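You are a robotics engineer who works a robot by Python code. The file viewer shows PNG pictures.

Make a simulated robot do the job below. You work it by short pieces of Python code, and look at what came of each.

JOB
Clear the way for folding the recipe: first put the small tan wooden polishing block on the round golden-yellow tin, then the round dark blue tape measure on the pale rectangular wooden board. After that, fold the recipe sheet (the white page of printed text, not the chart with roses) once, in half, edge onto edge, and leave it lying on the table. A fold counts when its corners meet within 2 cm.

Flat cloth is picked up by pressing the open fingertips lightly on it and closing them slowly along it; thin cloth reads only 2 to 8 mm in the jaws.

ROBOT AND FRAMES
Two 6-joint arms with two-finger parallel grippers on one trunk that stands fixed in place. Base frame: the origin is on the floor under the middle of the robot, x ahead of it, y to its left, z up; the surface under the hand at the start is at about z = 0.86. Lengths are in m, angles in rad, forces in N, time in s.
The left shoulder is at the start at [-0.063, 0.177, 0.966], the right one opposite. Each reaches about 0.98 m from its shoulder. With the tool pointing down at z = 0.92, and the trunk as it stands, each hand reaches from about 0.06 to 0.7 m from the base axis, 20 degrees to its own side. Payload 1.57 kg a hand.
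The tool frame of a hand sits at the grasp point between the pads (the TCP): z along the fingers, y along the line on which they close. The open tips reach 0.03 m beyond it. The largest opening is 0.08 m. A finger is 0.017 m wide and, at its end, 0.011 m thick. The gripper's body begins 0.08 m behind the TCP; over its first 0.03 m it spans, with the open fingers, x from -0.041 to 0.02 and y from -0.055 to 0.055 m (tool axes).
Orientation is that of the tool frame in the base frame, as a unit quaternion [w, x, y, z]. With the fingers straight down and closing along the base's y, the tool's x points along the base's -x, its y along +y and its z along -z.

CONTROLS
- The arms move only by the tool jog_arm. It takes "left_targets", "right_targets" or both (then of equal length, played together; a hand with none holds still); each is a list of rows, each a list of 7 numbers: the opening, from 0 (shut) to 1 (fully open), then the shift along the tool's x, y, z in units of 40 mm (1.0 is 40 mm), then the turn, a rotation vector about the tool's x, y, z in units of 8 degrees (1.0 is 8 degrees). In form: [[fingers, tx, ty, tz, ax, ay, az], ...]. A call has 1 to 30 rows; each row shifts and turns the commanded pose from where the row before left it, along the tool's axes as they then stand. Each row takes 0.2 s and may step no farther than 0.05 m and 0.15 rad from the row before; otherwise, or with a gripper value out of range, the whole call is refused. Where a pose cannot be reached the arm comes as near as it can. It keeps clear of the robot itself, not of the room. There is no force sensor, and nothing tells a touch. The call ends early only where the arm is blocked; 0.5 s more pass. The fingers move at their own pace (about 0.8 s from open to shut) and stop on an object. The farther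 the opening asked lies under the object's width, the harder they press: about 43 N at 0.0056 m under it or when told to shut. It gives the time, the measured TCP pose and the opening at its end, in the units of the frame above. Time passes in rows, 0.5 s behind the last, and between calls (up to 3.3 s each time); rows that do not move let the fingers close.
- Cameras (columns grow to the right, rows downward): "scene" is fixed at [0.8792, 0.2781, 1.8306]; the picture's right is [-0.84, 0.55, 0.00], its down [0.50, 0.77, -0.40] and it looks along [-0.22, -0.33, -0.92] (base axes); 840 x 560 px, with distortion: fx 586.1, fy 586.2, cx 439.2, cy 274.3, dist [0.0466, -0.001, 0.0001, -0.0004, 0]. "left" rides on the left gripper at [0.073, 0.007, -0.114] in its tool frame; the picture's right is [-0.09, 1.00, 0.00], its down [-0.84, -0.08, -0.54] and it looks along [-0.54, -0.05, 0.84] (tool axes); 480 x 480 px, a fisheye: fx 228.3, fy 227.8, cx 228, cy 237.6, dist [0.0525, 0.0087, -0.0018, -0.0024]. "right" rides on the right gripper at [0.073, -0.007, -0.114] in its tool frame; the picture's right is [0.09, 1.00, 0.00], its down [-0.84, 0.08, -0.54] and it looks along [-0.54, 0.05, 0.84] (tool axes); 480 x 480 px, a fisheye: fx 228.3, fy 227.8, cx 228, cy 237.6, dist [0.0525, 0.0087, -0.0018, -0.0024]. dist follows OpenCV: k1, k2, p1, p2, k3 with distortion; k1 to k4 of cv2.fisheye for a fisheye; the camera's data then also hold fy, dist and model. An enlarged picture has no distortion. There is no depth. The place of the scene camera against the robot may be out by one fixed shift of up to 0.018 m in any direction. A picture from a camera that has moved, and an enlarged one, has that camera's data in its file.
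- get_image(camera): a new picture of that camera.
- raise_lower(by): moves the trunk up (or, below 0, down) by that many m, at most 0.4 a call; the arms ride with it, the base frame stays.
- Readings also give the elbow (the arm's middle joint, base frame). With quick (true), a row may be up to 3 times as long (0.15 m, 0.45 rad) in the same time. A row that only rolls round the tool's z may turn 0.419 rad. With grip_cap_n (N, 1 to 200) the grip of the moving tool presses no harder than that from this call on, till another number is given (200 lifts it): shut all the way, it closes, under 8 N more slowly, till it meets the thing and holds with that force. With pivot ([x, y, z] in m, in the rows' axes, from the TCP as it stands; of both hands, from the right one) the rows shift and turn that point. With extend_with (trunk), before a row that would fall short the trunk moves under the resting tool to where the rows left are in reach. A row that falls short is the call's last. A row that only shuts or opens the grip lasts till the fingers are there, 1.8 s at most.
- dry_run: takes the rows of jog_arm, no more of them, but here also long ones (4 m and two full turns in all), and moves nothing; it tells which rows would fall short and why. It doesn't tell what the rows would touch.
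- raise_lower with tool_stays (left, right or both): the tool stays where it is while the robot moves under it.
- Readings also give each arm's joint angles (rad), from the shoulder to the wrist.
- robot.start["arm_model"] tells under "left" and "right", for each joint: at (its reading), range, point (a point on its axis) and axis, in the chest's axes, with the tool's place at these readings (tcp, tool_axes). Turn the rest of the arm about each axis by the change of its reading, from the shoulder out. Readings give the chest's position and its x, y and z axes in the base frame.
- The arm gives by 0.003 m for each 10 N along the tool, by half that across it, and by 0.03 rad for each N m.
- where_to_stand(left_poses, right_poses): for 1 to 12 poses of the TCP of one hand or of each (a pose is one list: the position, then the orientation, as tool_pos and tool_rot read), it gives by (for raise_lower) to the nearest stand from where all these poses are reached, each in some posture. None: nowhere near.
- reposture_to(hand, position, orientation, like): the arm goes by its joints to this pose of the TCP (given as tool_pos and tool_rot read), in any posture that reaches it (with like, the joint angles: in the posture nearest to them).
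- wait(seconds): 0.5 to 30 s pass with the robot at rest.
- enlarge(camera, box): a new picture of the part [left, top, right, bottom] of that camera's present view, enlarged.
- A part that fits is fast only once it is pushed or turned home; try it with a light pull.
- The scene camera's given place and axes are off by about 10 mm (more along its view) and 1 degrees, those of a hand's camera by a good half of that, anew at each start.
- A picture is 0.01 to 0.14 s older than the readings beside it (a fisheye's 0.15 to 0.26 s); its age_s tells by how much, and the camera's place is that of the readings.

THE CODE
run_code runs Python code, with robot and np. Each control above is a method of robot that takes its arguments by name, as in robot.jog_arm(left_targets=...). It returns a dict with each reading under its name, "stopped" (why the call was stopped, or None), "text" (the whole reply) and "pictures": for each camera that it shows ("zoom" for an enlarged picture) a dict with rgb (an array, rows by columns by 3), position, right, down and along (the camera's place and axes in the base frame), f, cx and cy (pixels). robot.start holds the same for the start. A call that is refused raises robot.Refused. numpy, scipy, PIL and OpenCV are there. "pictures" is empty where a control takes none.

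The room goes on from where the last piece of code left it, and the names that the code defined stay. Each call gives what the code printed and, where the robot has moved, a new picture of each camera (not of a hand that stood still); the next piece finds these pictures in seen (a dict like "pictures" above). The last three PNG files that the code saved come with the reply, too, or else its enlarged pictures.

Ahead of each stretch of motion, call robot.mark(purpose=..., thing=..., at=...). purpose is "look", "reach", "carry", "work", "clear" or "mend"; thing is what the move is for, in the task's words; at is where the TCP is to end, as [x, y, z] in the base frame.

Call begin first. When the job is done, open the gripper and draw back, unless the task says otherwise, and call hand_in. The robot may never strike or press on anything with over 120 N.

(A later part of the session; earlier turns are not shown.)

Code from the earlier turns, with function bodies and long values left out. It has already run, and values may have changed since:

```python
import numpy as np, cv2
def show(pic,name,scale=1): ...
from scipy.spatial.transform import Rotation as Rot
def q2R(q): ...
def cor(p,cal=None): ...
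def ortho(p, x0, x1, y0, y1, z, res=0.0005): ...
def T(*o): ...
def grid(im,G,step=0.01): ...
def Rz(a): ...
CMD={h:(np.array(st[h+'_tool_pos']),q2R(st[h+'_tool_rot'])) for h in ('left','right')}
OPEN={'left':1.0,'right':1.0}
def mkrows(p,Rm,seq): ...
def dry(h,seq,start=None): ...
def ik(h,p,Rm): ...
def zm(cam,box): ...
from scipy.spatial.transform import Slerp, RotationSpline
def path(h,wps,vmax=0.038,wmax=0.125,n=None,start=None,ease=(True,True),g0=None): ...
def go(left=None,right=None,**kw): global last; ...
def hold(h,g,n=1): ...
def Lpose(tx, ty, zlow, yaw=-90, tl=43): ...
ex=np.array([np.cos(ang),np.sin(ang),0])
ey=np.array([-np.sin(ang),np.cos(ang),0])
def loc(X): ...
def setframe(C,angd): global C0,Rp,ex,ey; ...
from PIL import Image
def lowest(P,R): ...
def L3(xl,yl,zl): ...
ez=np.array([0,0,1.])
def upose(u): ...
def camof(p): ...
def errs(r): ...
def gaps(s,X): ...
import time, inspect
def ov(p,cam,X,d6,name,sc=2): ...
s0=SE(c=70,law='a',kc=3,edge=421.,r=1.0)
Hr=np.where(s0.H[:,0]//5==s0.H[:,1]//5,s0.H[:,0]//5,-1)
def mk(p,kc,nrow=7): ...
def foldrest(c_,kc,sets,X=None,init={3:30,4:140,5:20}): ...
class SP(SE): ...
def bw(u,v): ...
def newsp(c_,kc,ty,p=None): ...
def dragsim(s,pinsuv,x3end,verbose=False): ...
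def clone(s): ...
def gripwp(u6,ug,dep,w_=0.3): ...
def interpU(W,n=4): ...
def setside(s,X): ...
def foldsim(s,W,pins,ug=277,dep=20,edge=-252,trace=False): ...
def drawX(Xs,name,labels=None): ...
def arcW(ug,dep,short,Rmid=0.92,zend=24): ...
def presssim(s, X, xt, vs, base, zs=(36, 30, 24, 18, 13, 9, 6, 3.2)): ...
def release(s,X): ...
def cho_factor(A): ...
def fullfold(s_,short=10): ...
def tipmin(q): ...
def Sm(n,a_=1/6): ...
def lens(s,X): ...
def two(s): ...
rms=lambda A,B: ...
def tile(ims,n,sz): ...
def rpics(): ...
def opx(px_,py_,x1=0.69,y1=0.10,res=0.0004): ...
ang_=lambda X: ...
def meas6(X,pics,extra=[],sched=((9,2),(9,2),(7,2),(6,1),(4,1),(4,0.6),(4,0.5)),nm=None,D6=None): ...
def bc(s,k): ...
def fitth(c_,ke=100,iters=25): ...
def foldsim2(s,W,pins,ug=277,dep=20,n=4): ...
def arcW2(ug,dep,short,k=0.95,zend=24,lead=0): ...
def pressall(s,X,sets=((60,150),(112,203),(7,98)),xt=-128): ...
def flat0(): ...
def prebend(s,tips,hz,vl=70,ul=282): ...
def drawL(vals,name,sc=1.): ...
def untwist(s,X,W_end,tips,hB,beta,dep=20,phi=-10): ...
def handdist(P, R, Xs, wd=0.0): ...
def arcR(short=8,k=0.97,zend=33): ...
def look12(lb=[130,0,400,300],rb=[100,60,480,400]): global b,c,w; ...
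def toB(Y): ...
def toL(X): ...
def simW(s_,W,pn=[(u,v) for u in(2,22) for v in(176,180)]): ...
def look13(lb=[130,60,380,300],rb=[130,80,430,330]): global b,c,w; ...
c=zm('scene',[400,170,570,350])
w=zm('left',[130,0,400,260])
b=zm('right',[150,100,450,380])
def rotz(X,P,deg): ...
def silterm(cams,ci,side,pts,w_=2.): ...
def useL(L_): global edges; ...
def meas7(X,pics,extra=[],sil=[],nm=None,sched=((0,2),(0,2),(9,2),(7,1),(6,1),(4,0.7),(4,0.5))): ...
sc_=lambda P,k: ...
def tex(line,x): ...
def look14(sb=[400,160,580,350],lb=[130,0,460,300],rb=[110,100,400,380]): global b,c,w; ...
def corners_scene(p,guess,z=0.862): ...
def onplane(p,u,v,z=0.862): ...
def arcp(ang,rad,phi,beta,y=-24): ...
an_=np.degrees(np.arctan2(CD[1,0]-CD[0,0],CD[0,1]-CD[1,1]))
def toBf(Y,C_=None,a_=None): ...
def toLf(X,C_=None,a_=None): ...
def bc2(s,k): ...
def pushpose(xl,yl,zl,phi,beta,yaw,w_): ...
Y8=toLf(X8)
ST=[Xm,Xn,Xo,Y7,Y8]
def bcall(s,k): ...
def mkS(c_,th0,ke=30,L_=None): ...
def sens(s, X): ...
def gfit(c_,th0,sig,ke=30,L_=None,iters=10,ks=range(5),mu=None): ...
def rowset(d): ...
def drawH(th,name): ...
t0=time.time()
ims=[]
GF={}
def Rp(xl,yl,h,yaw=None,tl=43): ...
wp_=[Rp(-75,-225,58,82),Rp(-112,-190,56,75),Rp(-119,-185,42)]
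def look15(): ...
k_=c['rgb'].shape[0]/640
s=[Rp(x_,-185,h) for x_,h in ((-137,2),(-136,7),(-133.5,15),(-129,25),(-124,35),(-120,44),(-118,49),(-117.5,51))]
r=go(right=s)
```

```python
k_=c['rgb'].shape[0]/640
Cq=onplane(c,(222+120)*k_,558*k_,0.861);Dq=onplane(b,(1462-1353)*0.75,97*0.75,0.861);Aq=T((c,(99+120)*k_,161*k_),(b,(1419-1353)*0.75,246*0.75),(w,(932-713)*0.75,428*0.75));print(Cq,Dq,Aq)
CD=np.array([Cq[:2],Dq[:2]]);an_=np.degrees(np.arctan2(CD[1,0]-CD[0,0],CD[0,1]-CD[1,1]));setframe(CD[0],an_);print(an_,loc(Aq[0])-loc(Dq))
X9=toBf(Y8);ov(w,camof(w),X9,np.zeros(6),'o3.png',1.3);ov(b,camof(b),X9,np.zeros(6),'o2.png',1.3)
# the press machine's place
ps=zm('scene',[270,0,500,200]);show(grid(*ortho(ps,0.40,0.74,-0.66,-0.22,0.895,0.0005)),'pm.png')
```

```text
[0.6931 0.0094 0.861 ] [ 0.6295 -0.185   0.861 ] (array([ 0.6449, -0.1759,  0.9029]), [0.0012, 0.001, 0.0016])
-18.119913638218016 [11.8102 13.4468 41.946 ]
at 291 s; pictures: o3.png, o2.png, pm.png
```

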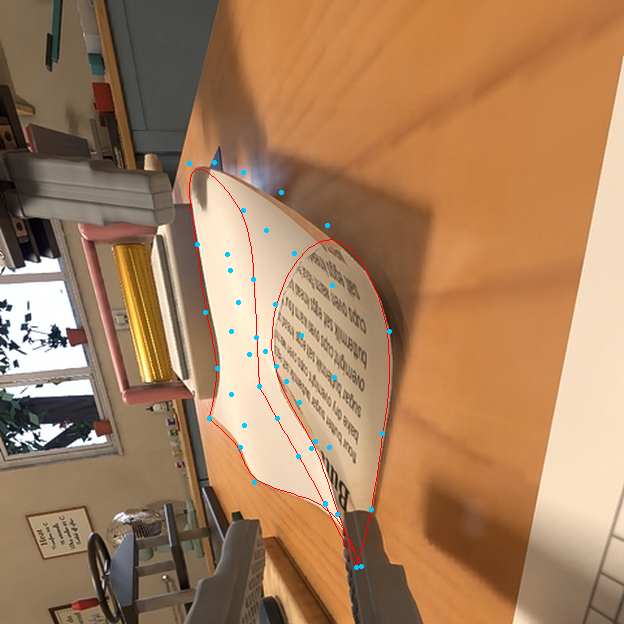

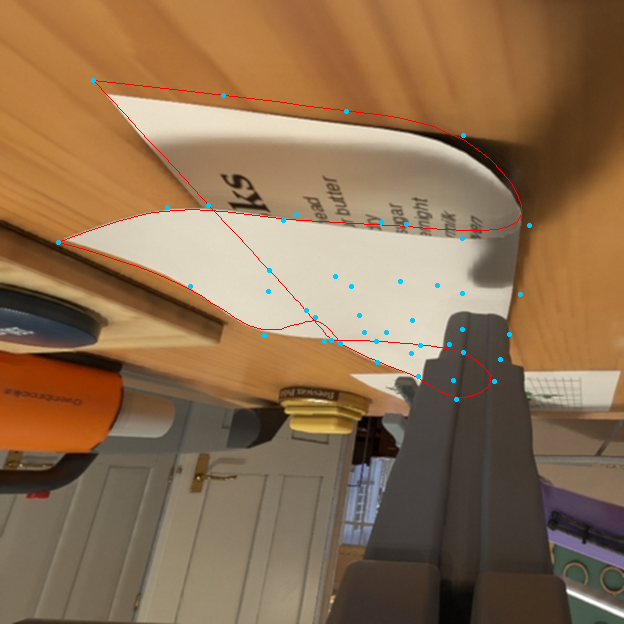

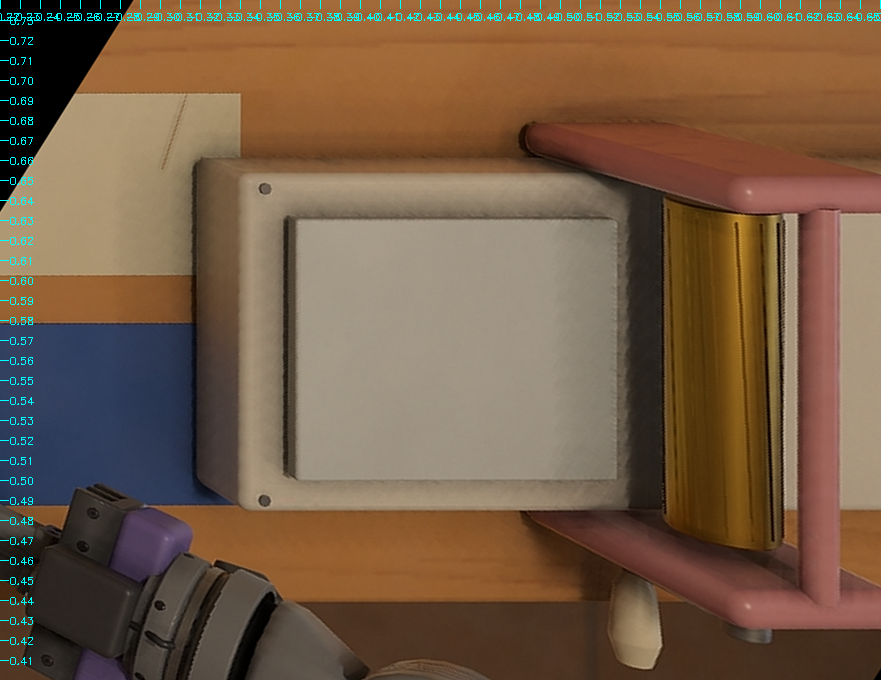

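```python
an_=-17.8;setframe(CD[0],an_)
def flapRr(phi,beta,yaw=0):
    ph,be=np.radians([phi,beta]);Q=Rz(yaw);e1=Q@ex;e2=Q@ey
    t=np.cos(ph)*e1+np.sin(ph)*ez;n=-np.sin(ph)*e1+np.cos(ph)*ez;z=np.cos(be)*e2-np.sin(be)*n;x=-t;return np.stack([x,np.cross(z,x),z],1)
def rpose(xl,yl,zl,phi,beta,yaw=0): R=flapRr(phi,beta,yaw);return L3(xl,yl,zl)-0.03*R[:,2],R
GL=(-88,-16,34,-20,20,3);GR=(-73,-188,31,0,22,3)
PL_,RL_=upose(GL);PR_,RR_=rpose(*GR)
print(ik('left',PL_,RL_),ik('right',PR_,RR_),lowest(PL_,RL_),lowest(PR_,RR_),PR_-0.22*RR_[:,2])
R0=CMD['right'][1];sl_=Slerp([0,1],Rot.from_matrix([R0,RR_]));Rm=sl_(0.5).as_matrix()
sr_=path('right',[(L3(-104,-222,66)-0.03*Rm[:,2],Rm,0.1),(*rpose(-74,-224,47,0,22,3),0.28),(PR_,RR_,0.28)],wmax=0.13,vmax=0.014)
n=len(sr_)
sl=hold('left',OPEN['left'],n-12)+path('left',[(*upose((-86,16,45,-19,20,4)),0.28),(PL_,RL_,0.28)],n=12)
print(n,robot.dry_run(left_targets=mkrows(*CMD['left'],sl),right_targets=mkrows(*CMD['right'],sr_))['text'])
print(min(lowest(q[0],q[1]) for q in sl),min(lowest(q[0],q[1]) for q in sr_),min(tipmin(q) for q in sl),min(tipmin(q) for q in sr_))
print([np.round(loc(q[0]+0.03*q[1][:,2])).tolist() for q in sr_[::2]]);print(min((q[0]+q[1]@np.array([0.095,0,-0.095]))[2] for q in sr_))
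```

```text
('far', np.float64(0.001)) [ 0.334  0.685  0.     2.083  1.232  1.587 -0.171  0.505] 0.8677642704706353 0.8822116132745771 [ 0.5069 -0.3714  0.9857]
18 every row is in reach
0.8677642704706353 0.8822116132745771 0.8724897354631111 0.8714165184286173
[[-121.0, -180.0, 57.0], [-116.0, -197.0, 61.0], [-110.0, -212.0, 64.0], [-105.0, -221.0, 66.0], [-98.0, -225.0, 65.0], [-88.0, -226.0, 58.0], [-77.0, -225.0, 49.0], [-72.0, -208.0, 38.0], [-73.0, -191.0, 32.0]]
0.938825824176989
at 291 s; pictures: scene
```

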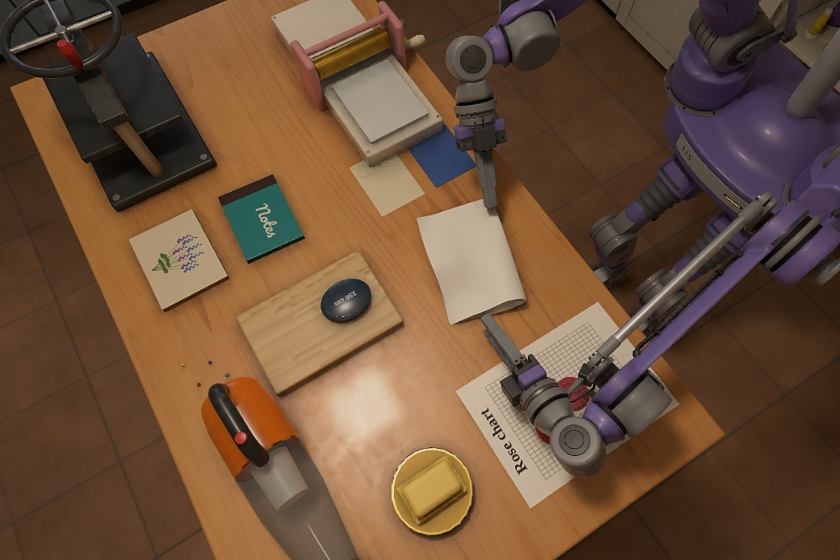

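```python
GL=(-89,-16,34.5,-20,20,10);PL_,RL_=upose(GL);print(ik('left',PL_,RL_),lowest(PL_,RL_))
sl=hold('left',OPEN['left'],n-12)+path('left',[(*upose((-92,16,46,-19,20,10.5)),0.28),(PL_,RL_,0.28)],n=12)
t_=robot.dry_run(left_targets=mkrows(*CMD['left'],sl),right_targets=mkrows(*CMD['right'],sr_))['text'];print(t_);assert t_.startswith('every')
robot.mark(purpose='mend',thing='recipe sheet',at=[float(v) for v in PR_])
r=go(left=sl,right=sr_);errs(r)
def look16(): look14(sb=[400,175,570,345],lb=[130,90,330,320],rb=[110,90,330,330])
look16()
```

```text
[0.103 1.1   0.    1.665 1.19  1.856 0.091 0.634] 0.8682642704706353
every row is in reach
left [0.611  0.0502 0.9055] err mm [0.2 1.4 0.4] rot deg [-0.21 -0.18  0.24] w 0.0221
right [ 0.5587 -0.1733  0.9028] err mm [-0.3  0.9 -0.4] rot deg [ 0.09 -0.19 -0.16] w 0.0219
stopped: None clock 295.1 chest [-0.092, -0.0008, 0.9697]
left [0.2 1.4 0.4] [-3.7 -3.2  4.2] 0.0221
right [-0.3  0.9 -0.4] [ 1.6 -3.3 -2.7] 0.0219
at 295 s; pictures: scene, right, left, w.png
```

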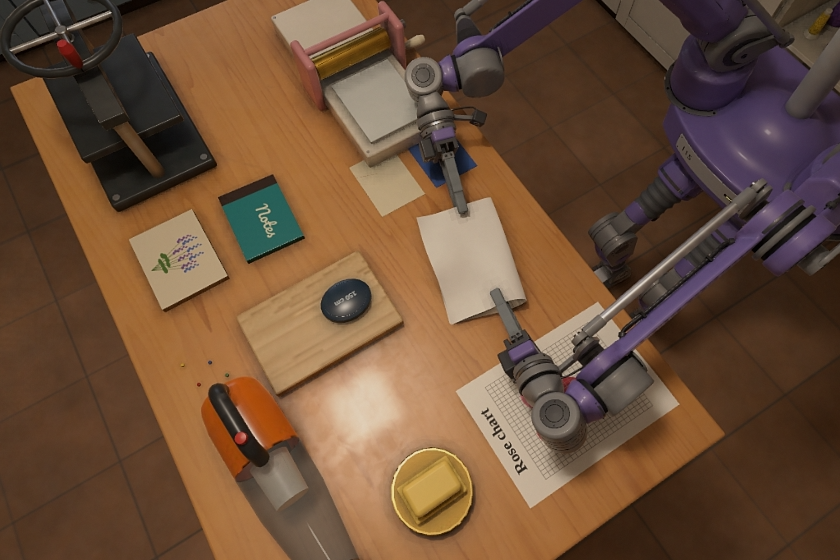

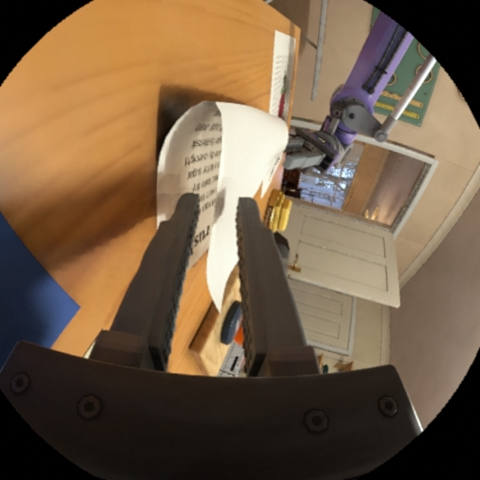

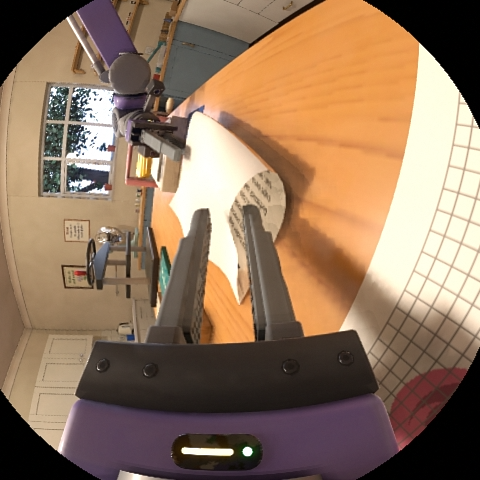

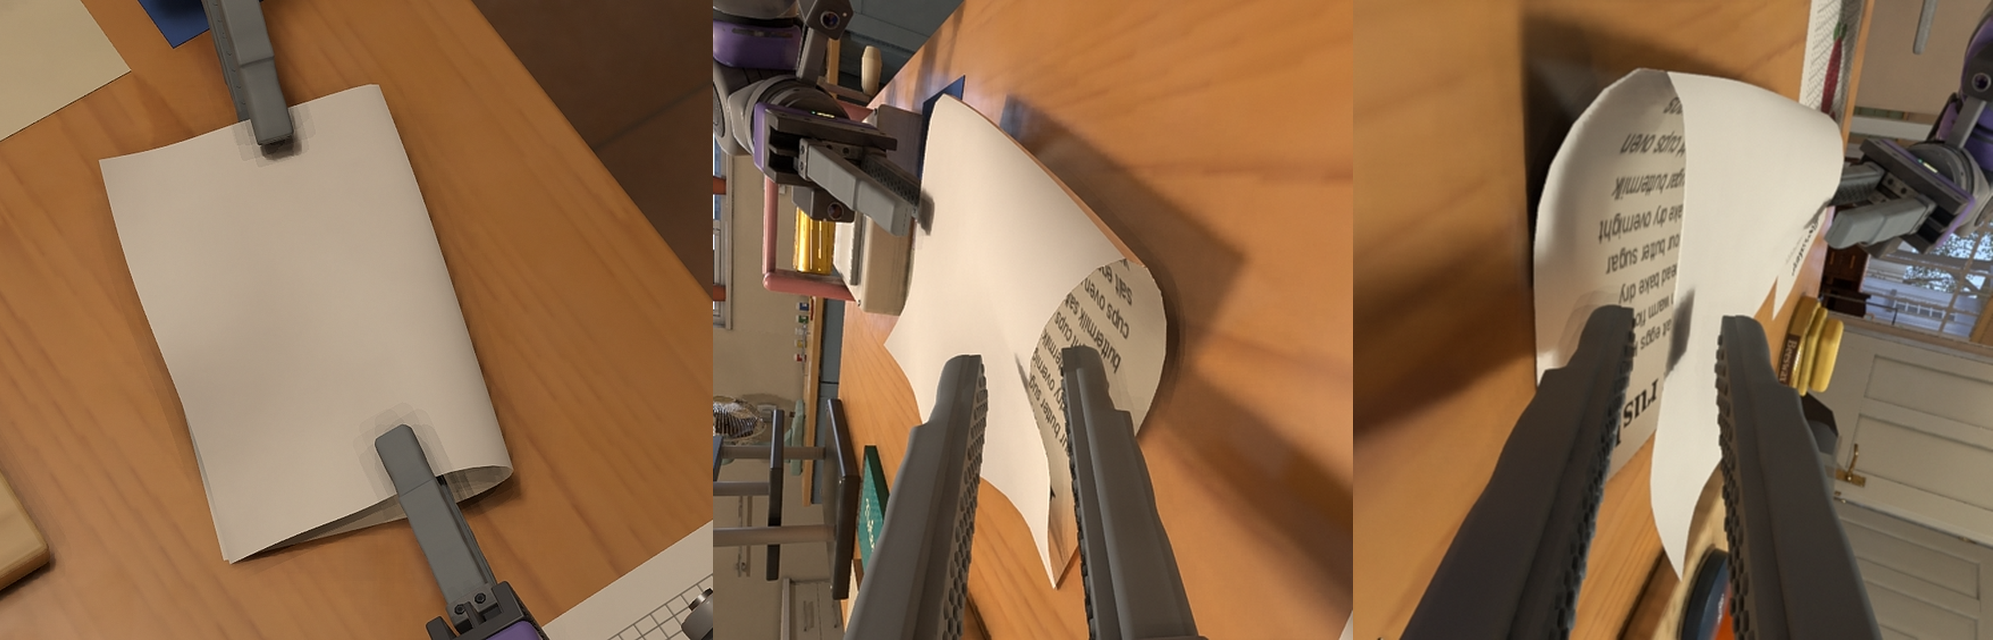

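```python
import time, inspect
look16()
```

```text
at 295 s; pictures: w.png
```

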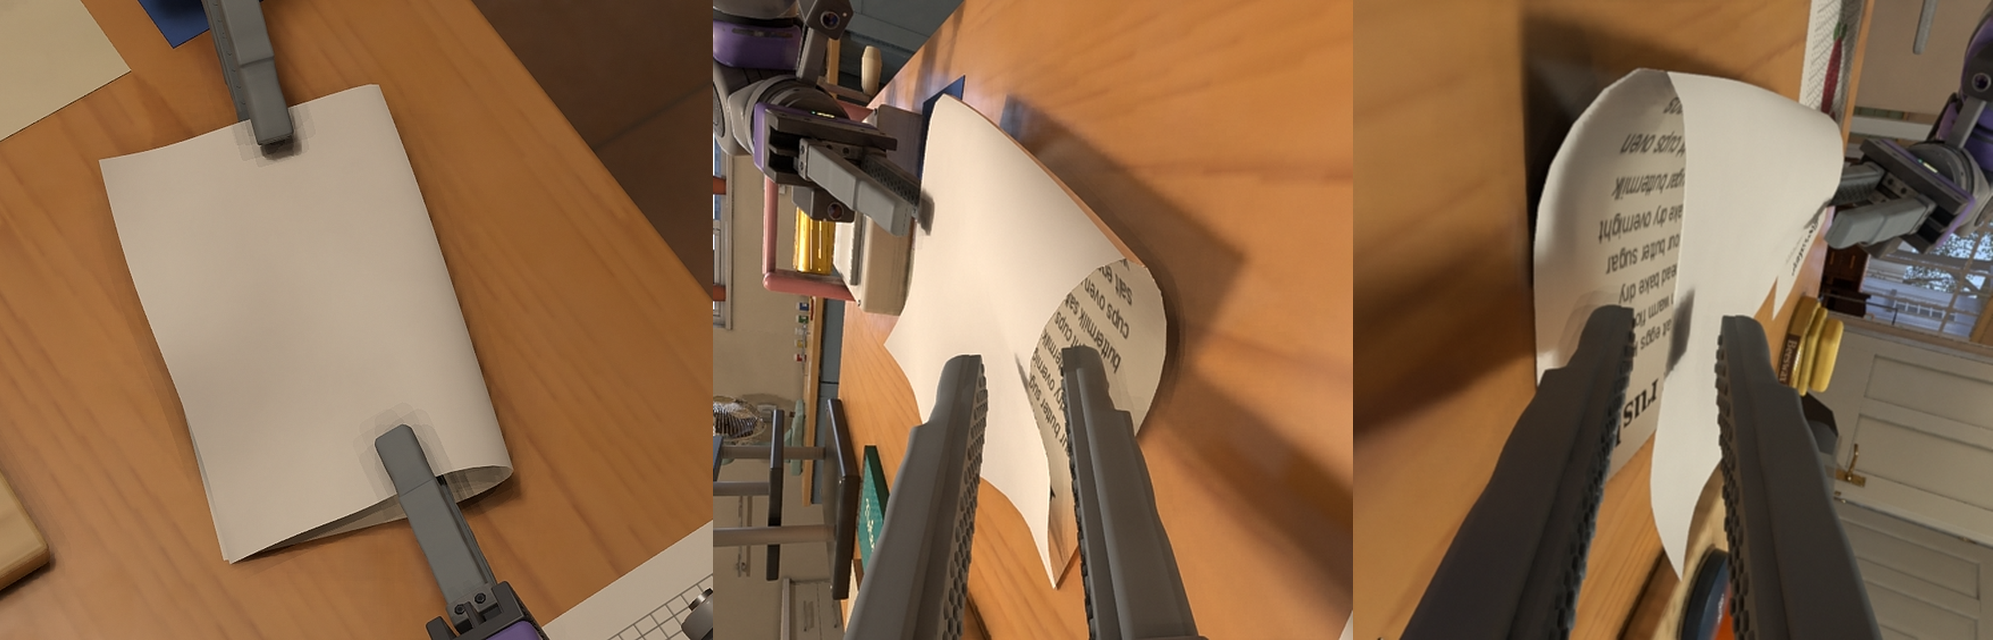

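```python
robot.mark(purpose='mend',thing='recipe sheet',at=[float(v) for v in CMD['right'][0]])
r=go(left=hold('left',0.0,1)+hold('left',0.0,1),right=hold('right',0.0,2),grip_cap_n=200);errs(r)
look16()
```

```text
left [0.6111 0.0499 0.9059] err mm [0.3 1.1 0.8] rot deg [-0.38 -0.07  0.2 ] w 0.0018
right [ 0.5588 -0.1728  0.9028] err mm [-0.2  1.4 -0.4] rot deg [ 0.4   0.19 -0.15] w 0.0017
stopped: None clock 295.8 chest [-0.0921, -0.0008, 0.9697]
left [0.3 1.1 0.8] [-6.6 -1.3  3.6] 0.0018
right [-0.2  1.4 -0.4] [ 7.   3.3 -2.6] 0.0017
at 296 s; pictures: scene, right, left, w.png
```

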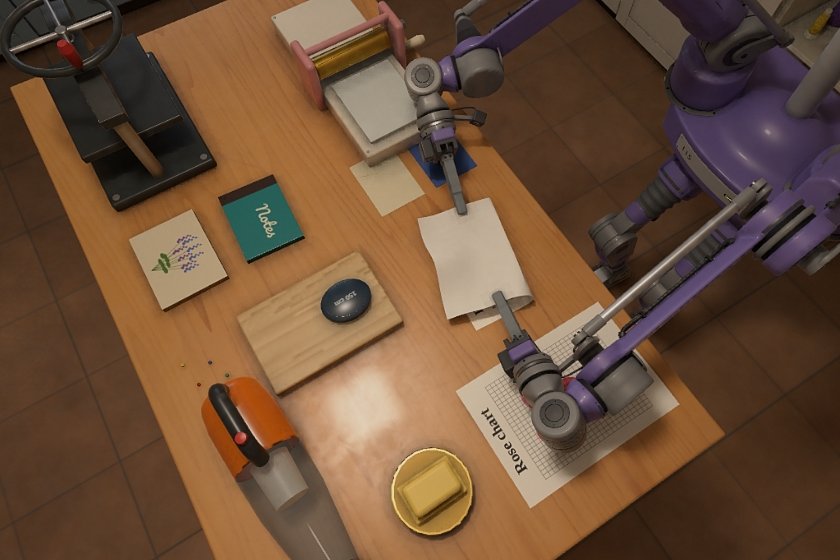

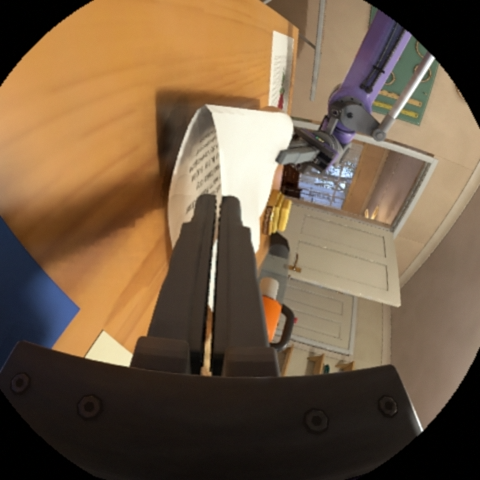

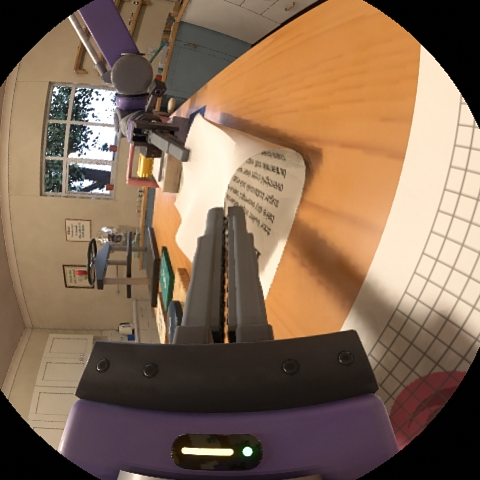

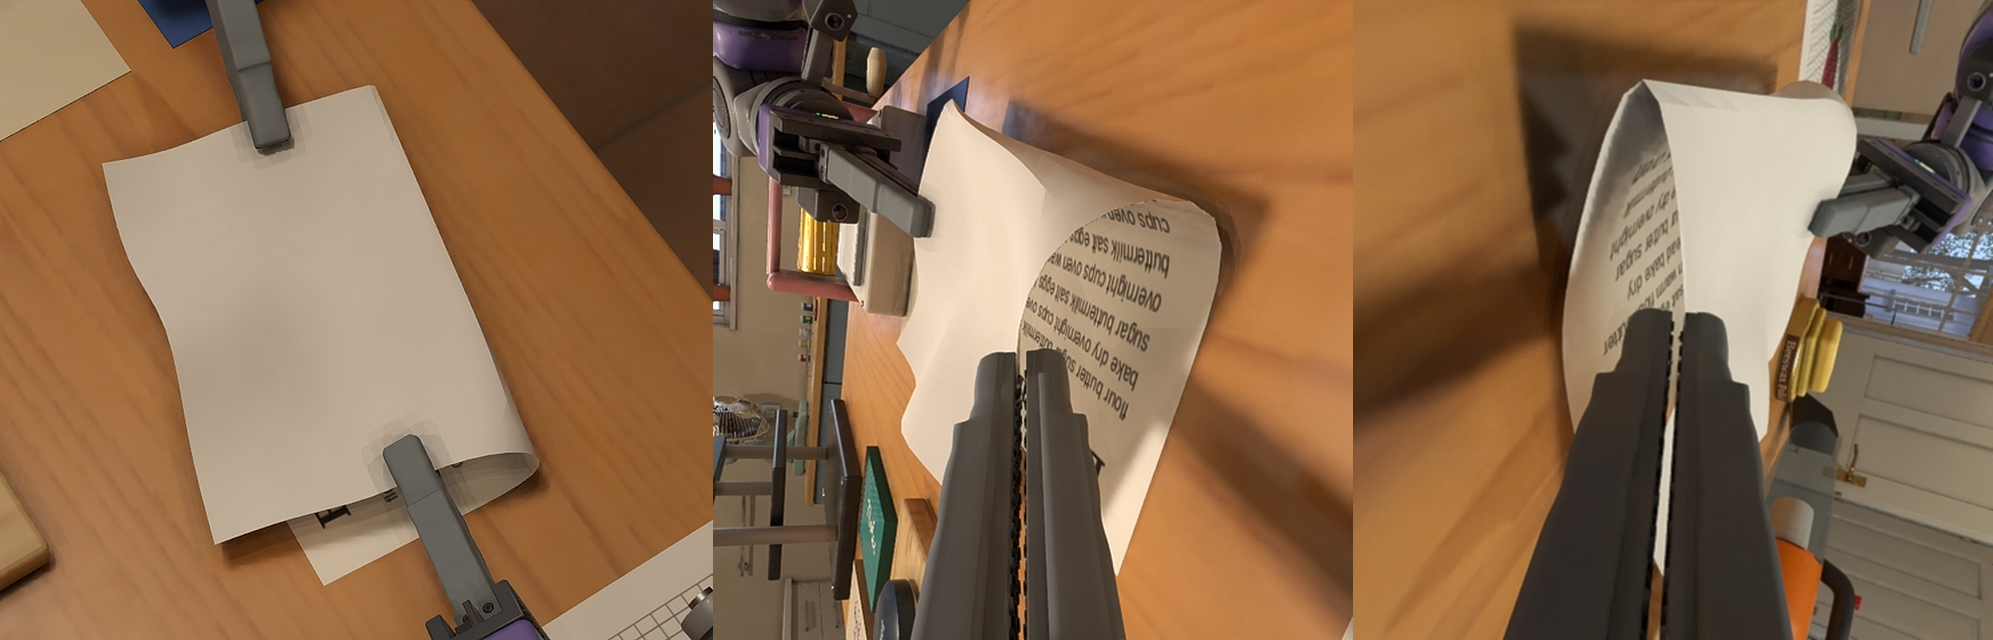

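```python
P0={h:CMD[h][0].copy() for h in CMD}
dv=L3(*GL[:3])-L3(*GR[:3]);dv/=np.linalg.norm(dv);print(dv)
def pull(d,n=4):
    robot.mark(purpose='mend',thing='recipe sheet',at=[float(v) for v in P0['right']-dv*d/2000])
    r=go(left=path('left',[(P0['left']+dv*d/2000,CMD['left'][1],0.0)],n=n),right=path('right',[(P0['right']-dv*d/2000,CMD['right'][1],0.0)],n=n));errs(r)
    el=(np.array(r['left_tool_pos'])-CMD['left'][0]);er=(np.array(r['right_tool_pos'])-CMD['right'][0])
    tl=np.array(r['left_tool_pos'])+q2R(r['left_tool_rot'])[:,2]*0.022;tr=np.array(r['right_tool_pos'])+q2R(r['right_tool_rot'])[:,2]*0.022
    print('lag',((er-el)@dv*1000).round(1),'tip dist',(np.linalg.norm(tl-tr)*1000).round(1))
    return r
r=last
tl=np.array(r['left_tool_pos'])+q2R(r['left_tool_rot'])[:,2]*0.022;tr=np.array(r['right_tool_pos'])+q2R(r['right_tool_rot'])[:,2]*0.022
print('tip dist0',(np.linalg.norm(tl-tr)*1000).round(1))
r=pull(12)
look16()
```

```text
[0.2161 0.9762 0.0203]
tip dist0 187.5
left [0.6089 0.0508 0.9051] err mm [-3.2 -3.9 -0.2] rot deg [-0.42 -0.11 -0.05] w 0.0018
right [ 0.5599 -0.1751  0.9028] err mm [ 2.1  4.9 -0.3] rot deg [0.89 0.03 0.2 ] w 0.0017
stopped: None clock 297.2 chest [-0.092, -0.0008, 0.9697]
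left [-3.2 -3.9 -0.2] [-7.4 -1.9 -0.8] 0.0018
right [ 2.1  4.9 -0.3] [15.5  0.5  3.6] 0.0017
lag 9.8 tip dist 189.8
at 298 s; pictures: scene, w.png
```

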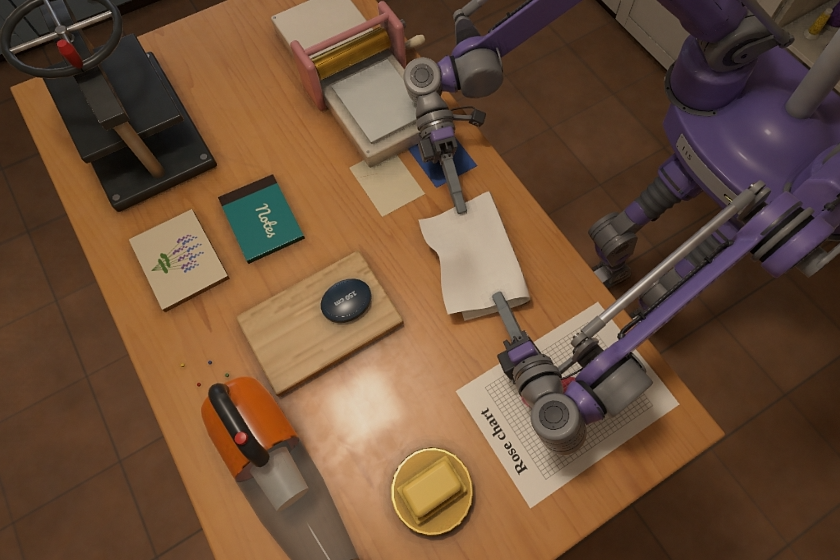

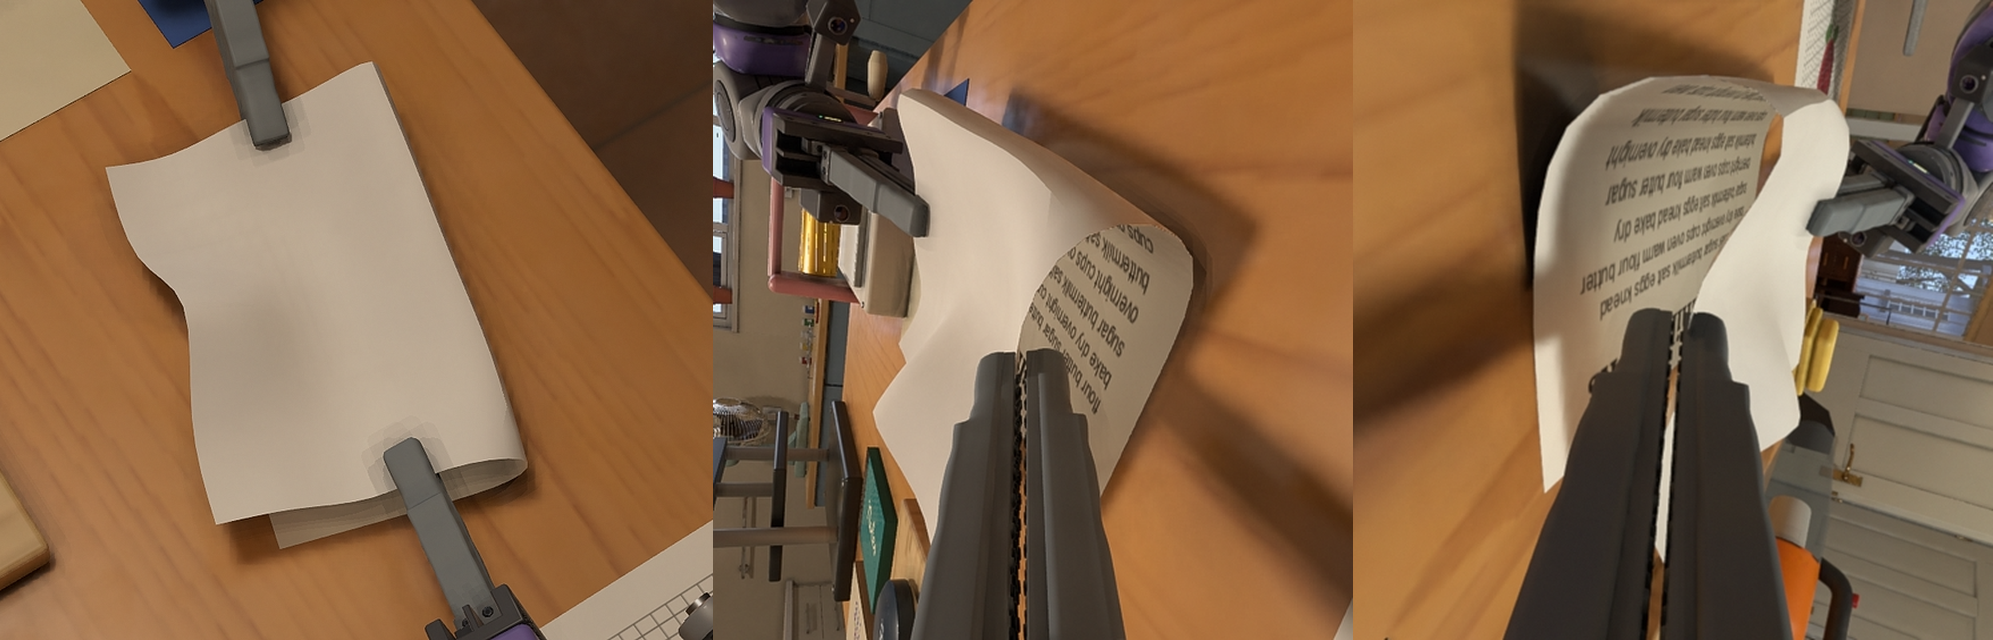

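```python
S12=(c,w,b)
r=pull(0,n=4)
look16()
```

```text
left [0.6085 0.0503 0.9048] err mm [-2.3  1.5 -0.3] rot deg [-0.15 -0.15  0.06] w 0.0018
right [ 0.5587 -0.1737  0.9032] err mm [-0.3  0.5 -0. ] rot deg [0.34 0.23 0.02] w 0.0017
stopped: None clock 298.7 chest [-0.092, -0.0008, 0.9697]
left [-2.3  1.5 -0.3] [-2.6 -2.6  1.1] 0.0018
right [-0.3  0.5 -0. ] [5.9 4.  0.3] 0.0017
lag -0.5 tip dist 188.2
at 299 s; pictures: scene, w.png
```

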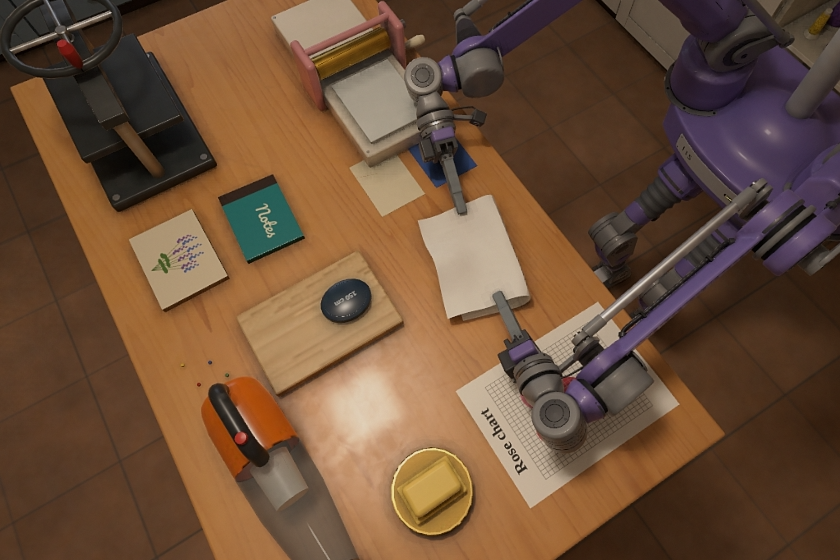

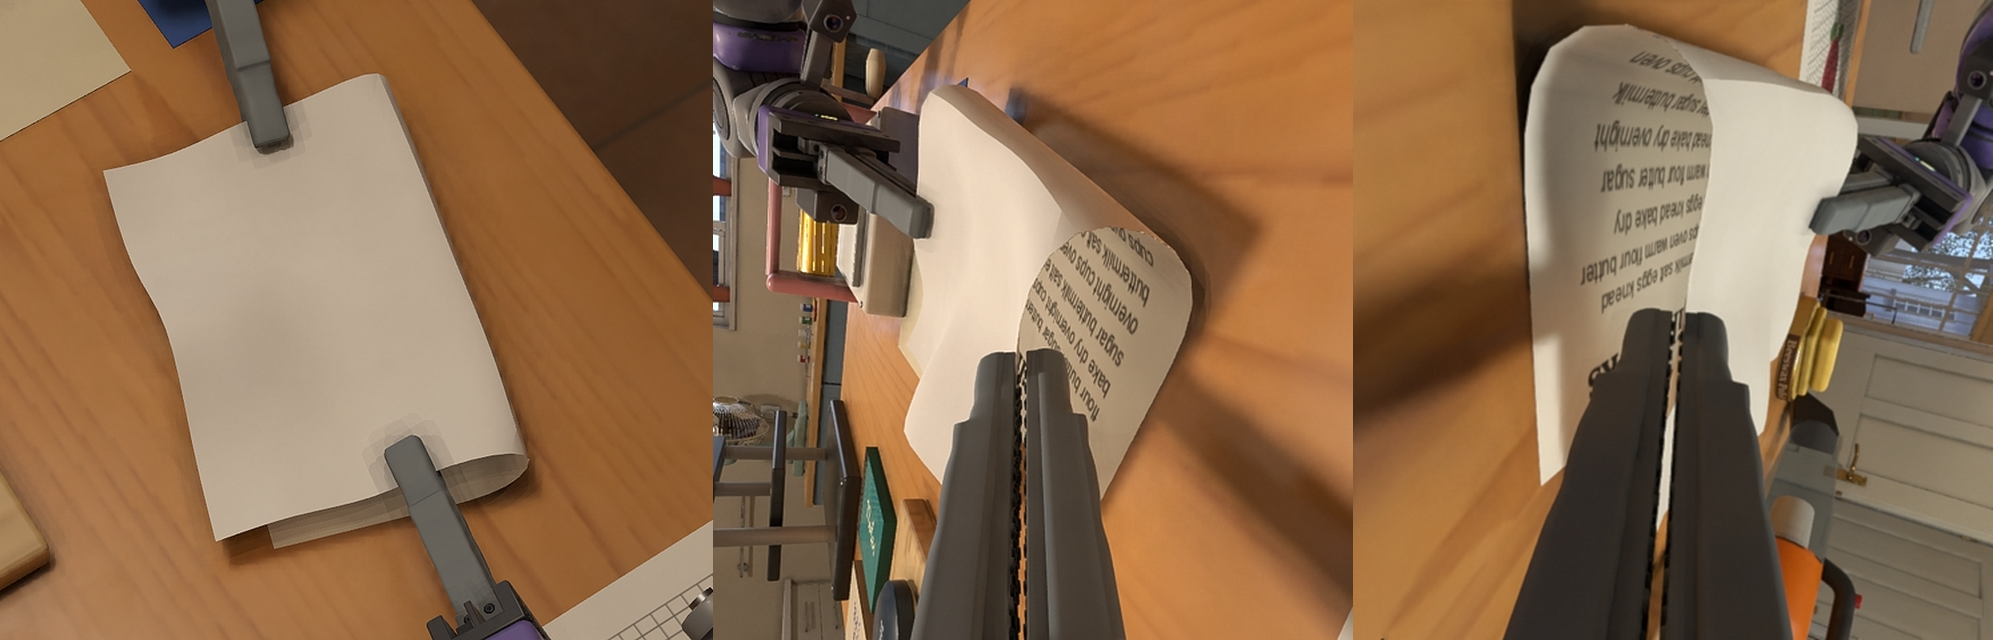

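```python
robot.mark(purpose='mend',thing='recipe sheet',at=[float(v) for v in CMD['right'][0]])
r=go(left=[(CMD['left'][0],CMD['left'][1],g) for g in (0.08,0.16,0.24,0.3)],right=[(CMD['right'][0],CMD['right'][1],g) for g in (0.08,0.16,0.24,0.3)]);errs(r)
look16()
```

```text
left [0.611  0.0494 0.9049] err mm [ 0.2  0.6 -0.2] rot deg [-0.15 -0.15  0.06] w 0.024
right [ 0.5585 -0.1737  0.9033] err mm [-0.5  0.5  0.1] rot deg [0.34 0.23 0.02] w 0.024
stopped: None clock 301.6 chest [-0.0921, -0.0008, 0.9697]
left [ 0.2  0.6 -0.2] [-2.6 -2.6  1.1] 0.024
right [-0.5  0.5  0.1] [5.9 4.  0.3] 0.024
at 302 s; pictures: scene, right, left, w.png
```

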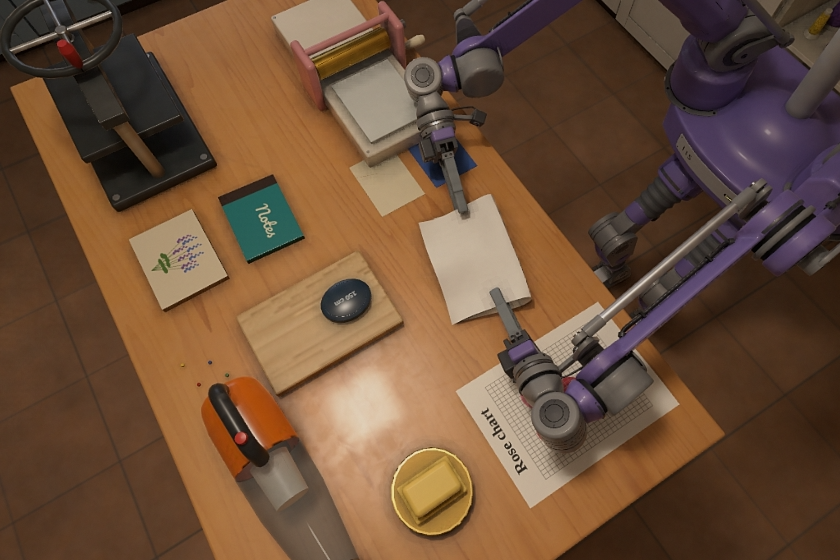

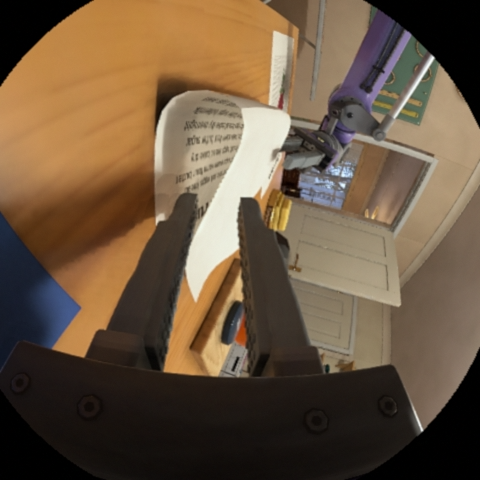

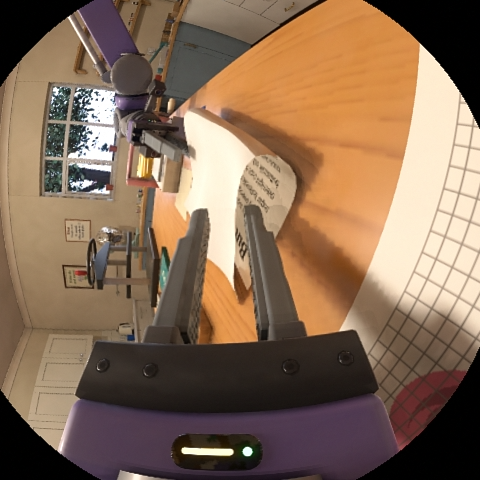

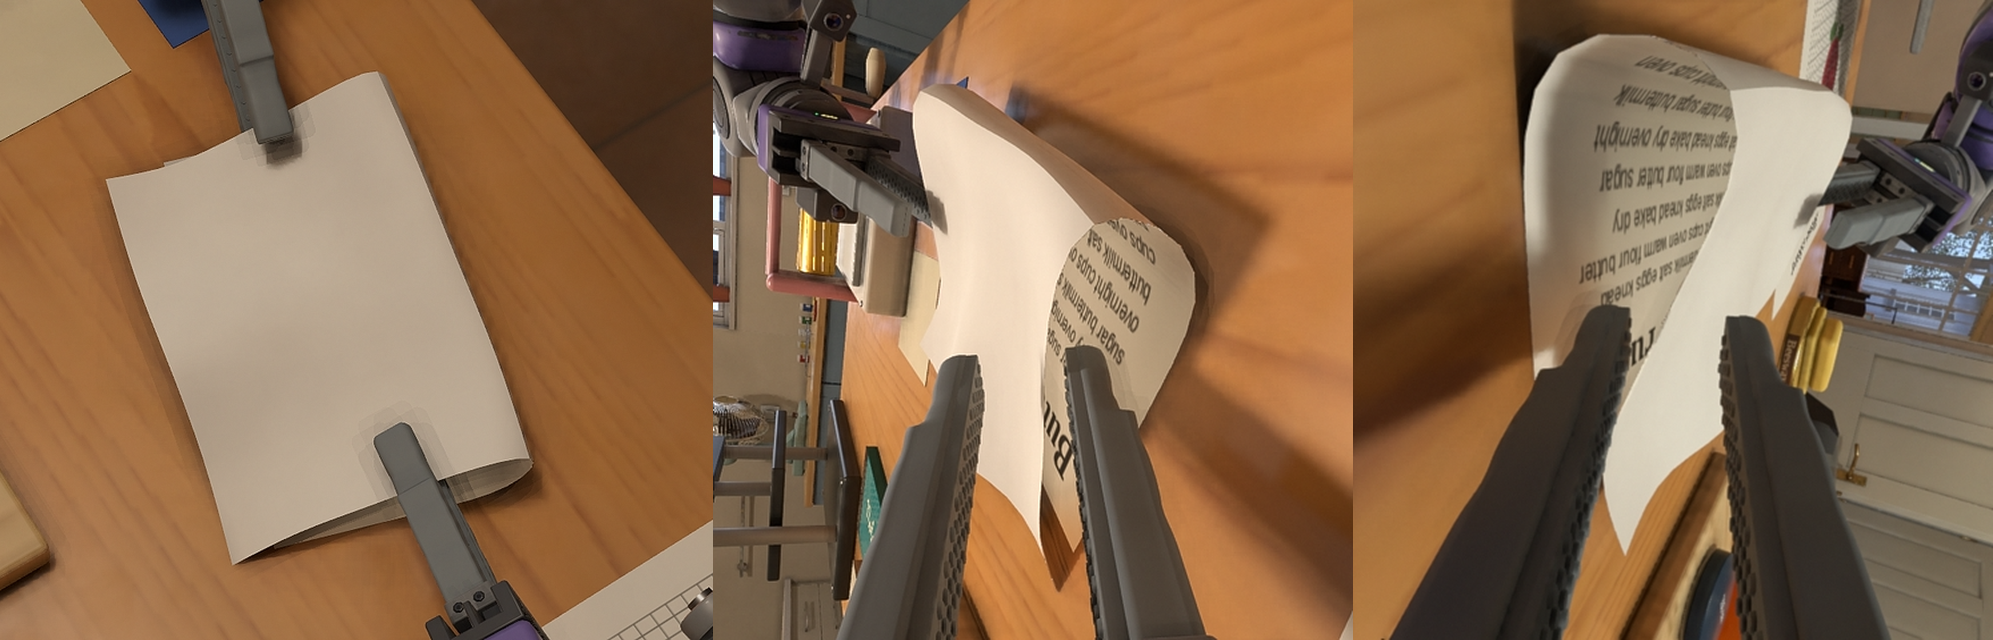

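```python
c1=zm('scene',[405,200,475,270]);c2=zm('scene',[430,275,500,345])
wl=zm('left',[170,190,290,310]);br=zm('right',[140,190,280,330])
show(tile([c1['rgb'],c2['rgb'],wl['rgb'],br['rgb']],2,(700,700)),'w.png')
print([p['rgb'].shape for p in (c1,c2,wl,br)])
```

```text
[(564, 840, 3), (564, 840, 3), (480, 480, 3), (480, 480, 3)]
at 302 s; pictures: w.png
```

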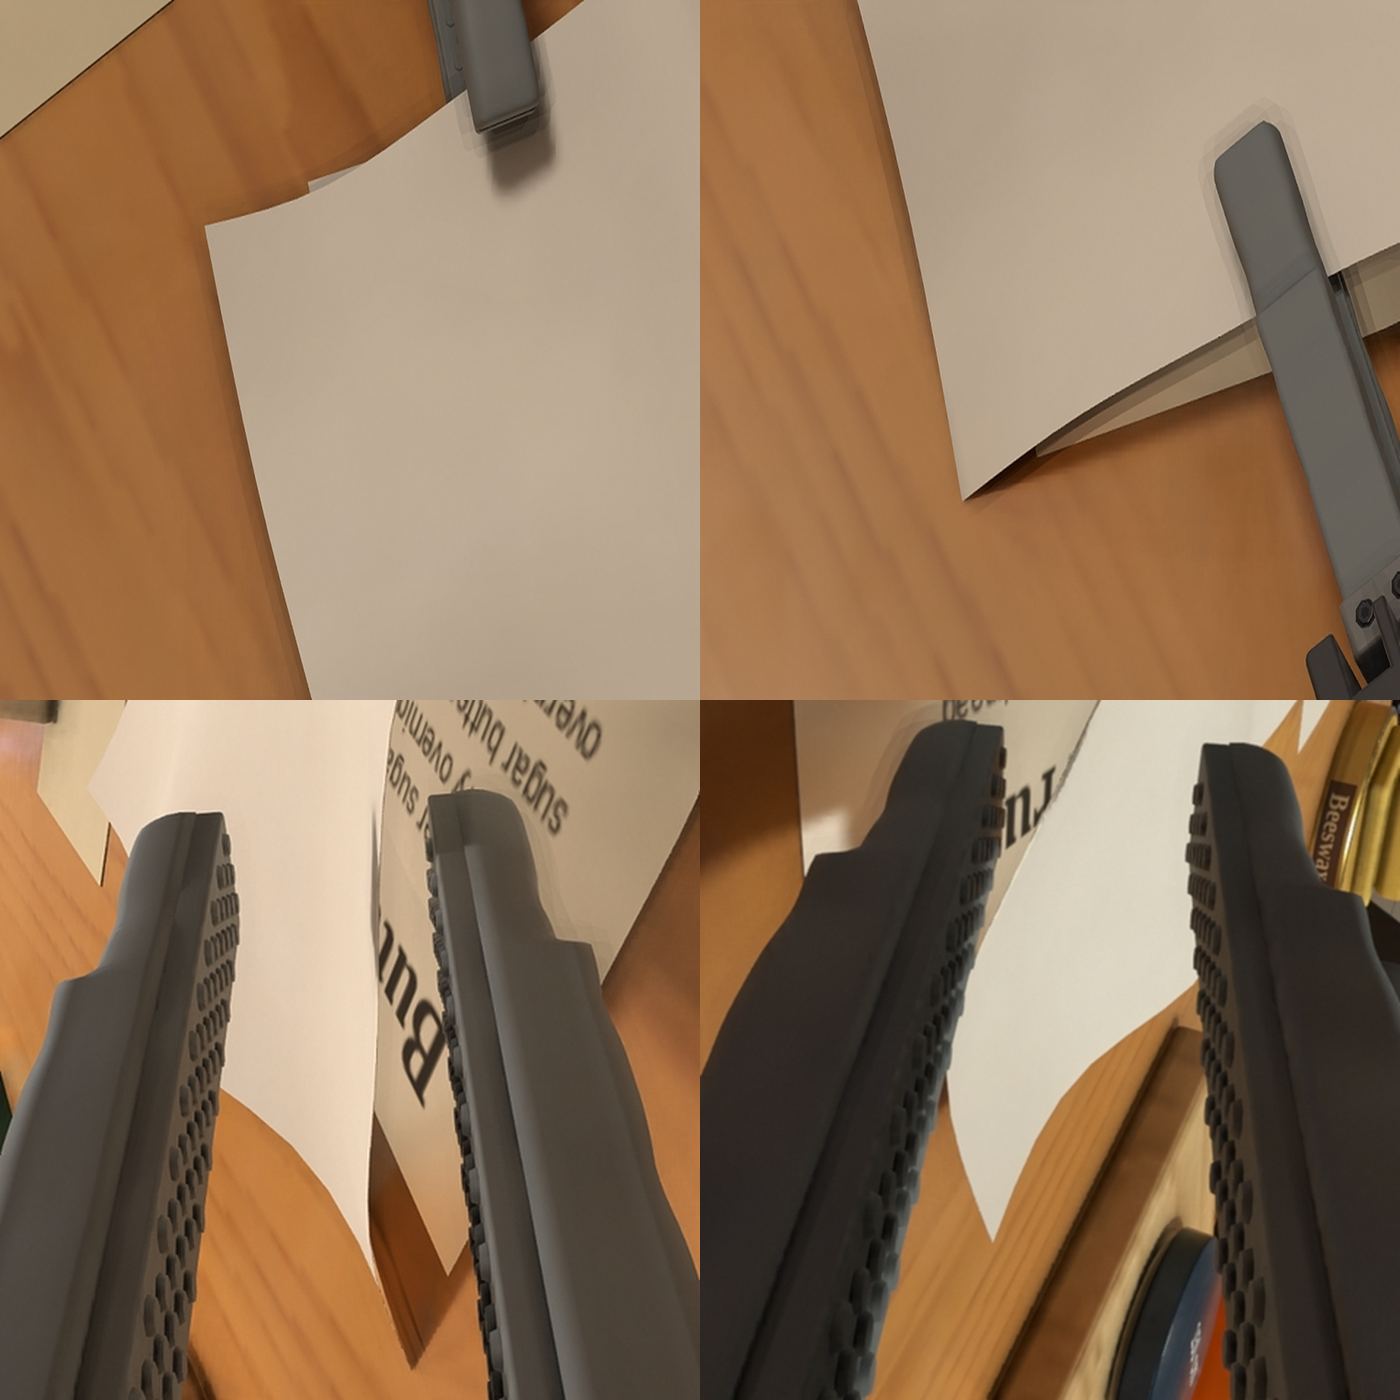

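```python
def s1(u,v): return (u*840/700,v*564/700)
def h1(u,v): return (u*480/700,v*480/700)
A=T((c1,*s1(205,226)),(br,*h1(993-700,1243-700)),(wl,*h1(87,787-700)));print(A)
B=T((c2,*s1(963-700,500)),(wl,*h1(381,1288-700)));print(B)
C_=T((c2,*s1(1037-700,456)),(wl,*h1(448,1275-700)));print(C_)
D_=onplane(cor(c1),*s1(308,182),0.862)
def P_(x): return np.asarray(x[0] if isinstance(x,tuple) else x)
for n_,p in zip('ABCD',(A,B,C_,D_)): print(n_,np.round(toLf(P_(p)[None]*1),1) if False else np.round(loc(P_(p)),1))
```

```text
(array([ 0.6411, -0.1785,  0.8817]), [0.0014, 0.0012, 0.0005])
(array([0.6856, 0.0097, 0.8617]), [0.0073, 0.0073])
(array([0.6699, 0.018 , 0.8603]), [0.0003, 0.0003])
A [   8.  -194.9   20.7]
B [-7.3 -2.1  0.7]
C [-24.7   1.1  -0.7]
D [ -12.4 -205.4    1. ]
at 302 s; pictures: none, as the robot has not moved
```

```python
B=T((c2,*s1(963-700,500)),(wl,*h1(415,1368-700)));print(B,loc(B[0]))
wl2=zm('left',[215,265,265,315])
show(wl2['rgb'],'w.png')
```

```text
(array([0.6903, 0.0144, 0.8597]), [0.0003, 0.0003]) [-4.1995  3.8993 -1.2682]
at 302 s; pictures: w.png
```

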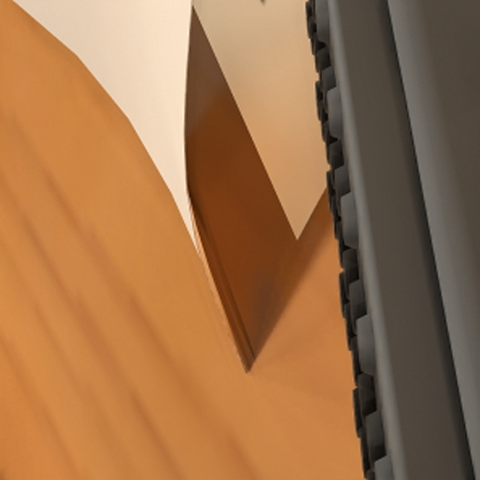

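```python
import linecache
cH=zm('scene',[400,175,570,345]);wH=zm('left',[150,90,330,320]);bH=zm('right',[110,70,330,320])
print([p['rgb'].shape for p in (cH,wH,bH)])
def up(p,k,name): show(np.array(Image.fromarray(p['rgb']).resize((int(p['rgb'].shape[1]*k),int(p['rgb'].shape[0]*k)),Image.LANCZOS)),name)
up(cH,1.3,'o1.png');up(bH,2,'o2.png');up(wH,2,'o3.png')
```

```text
[(564, 840, 3), (480, 480, 3), (480, 480, 3)]
at 302 s; pictures: o1.png, o2.png, o3.png
```

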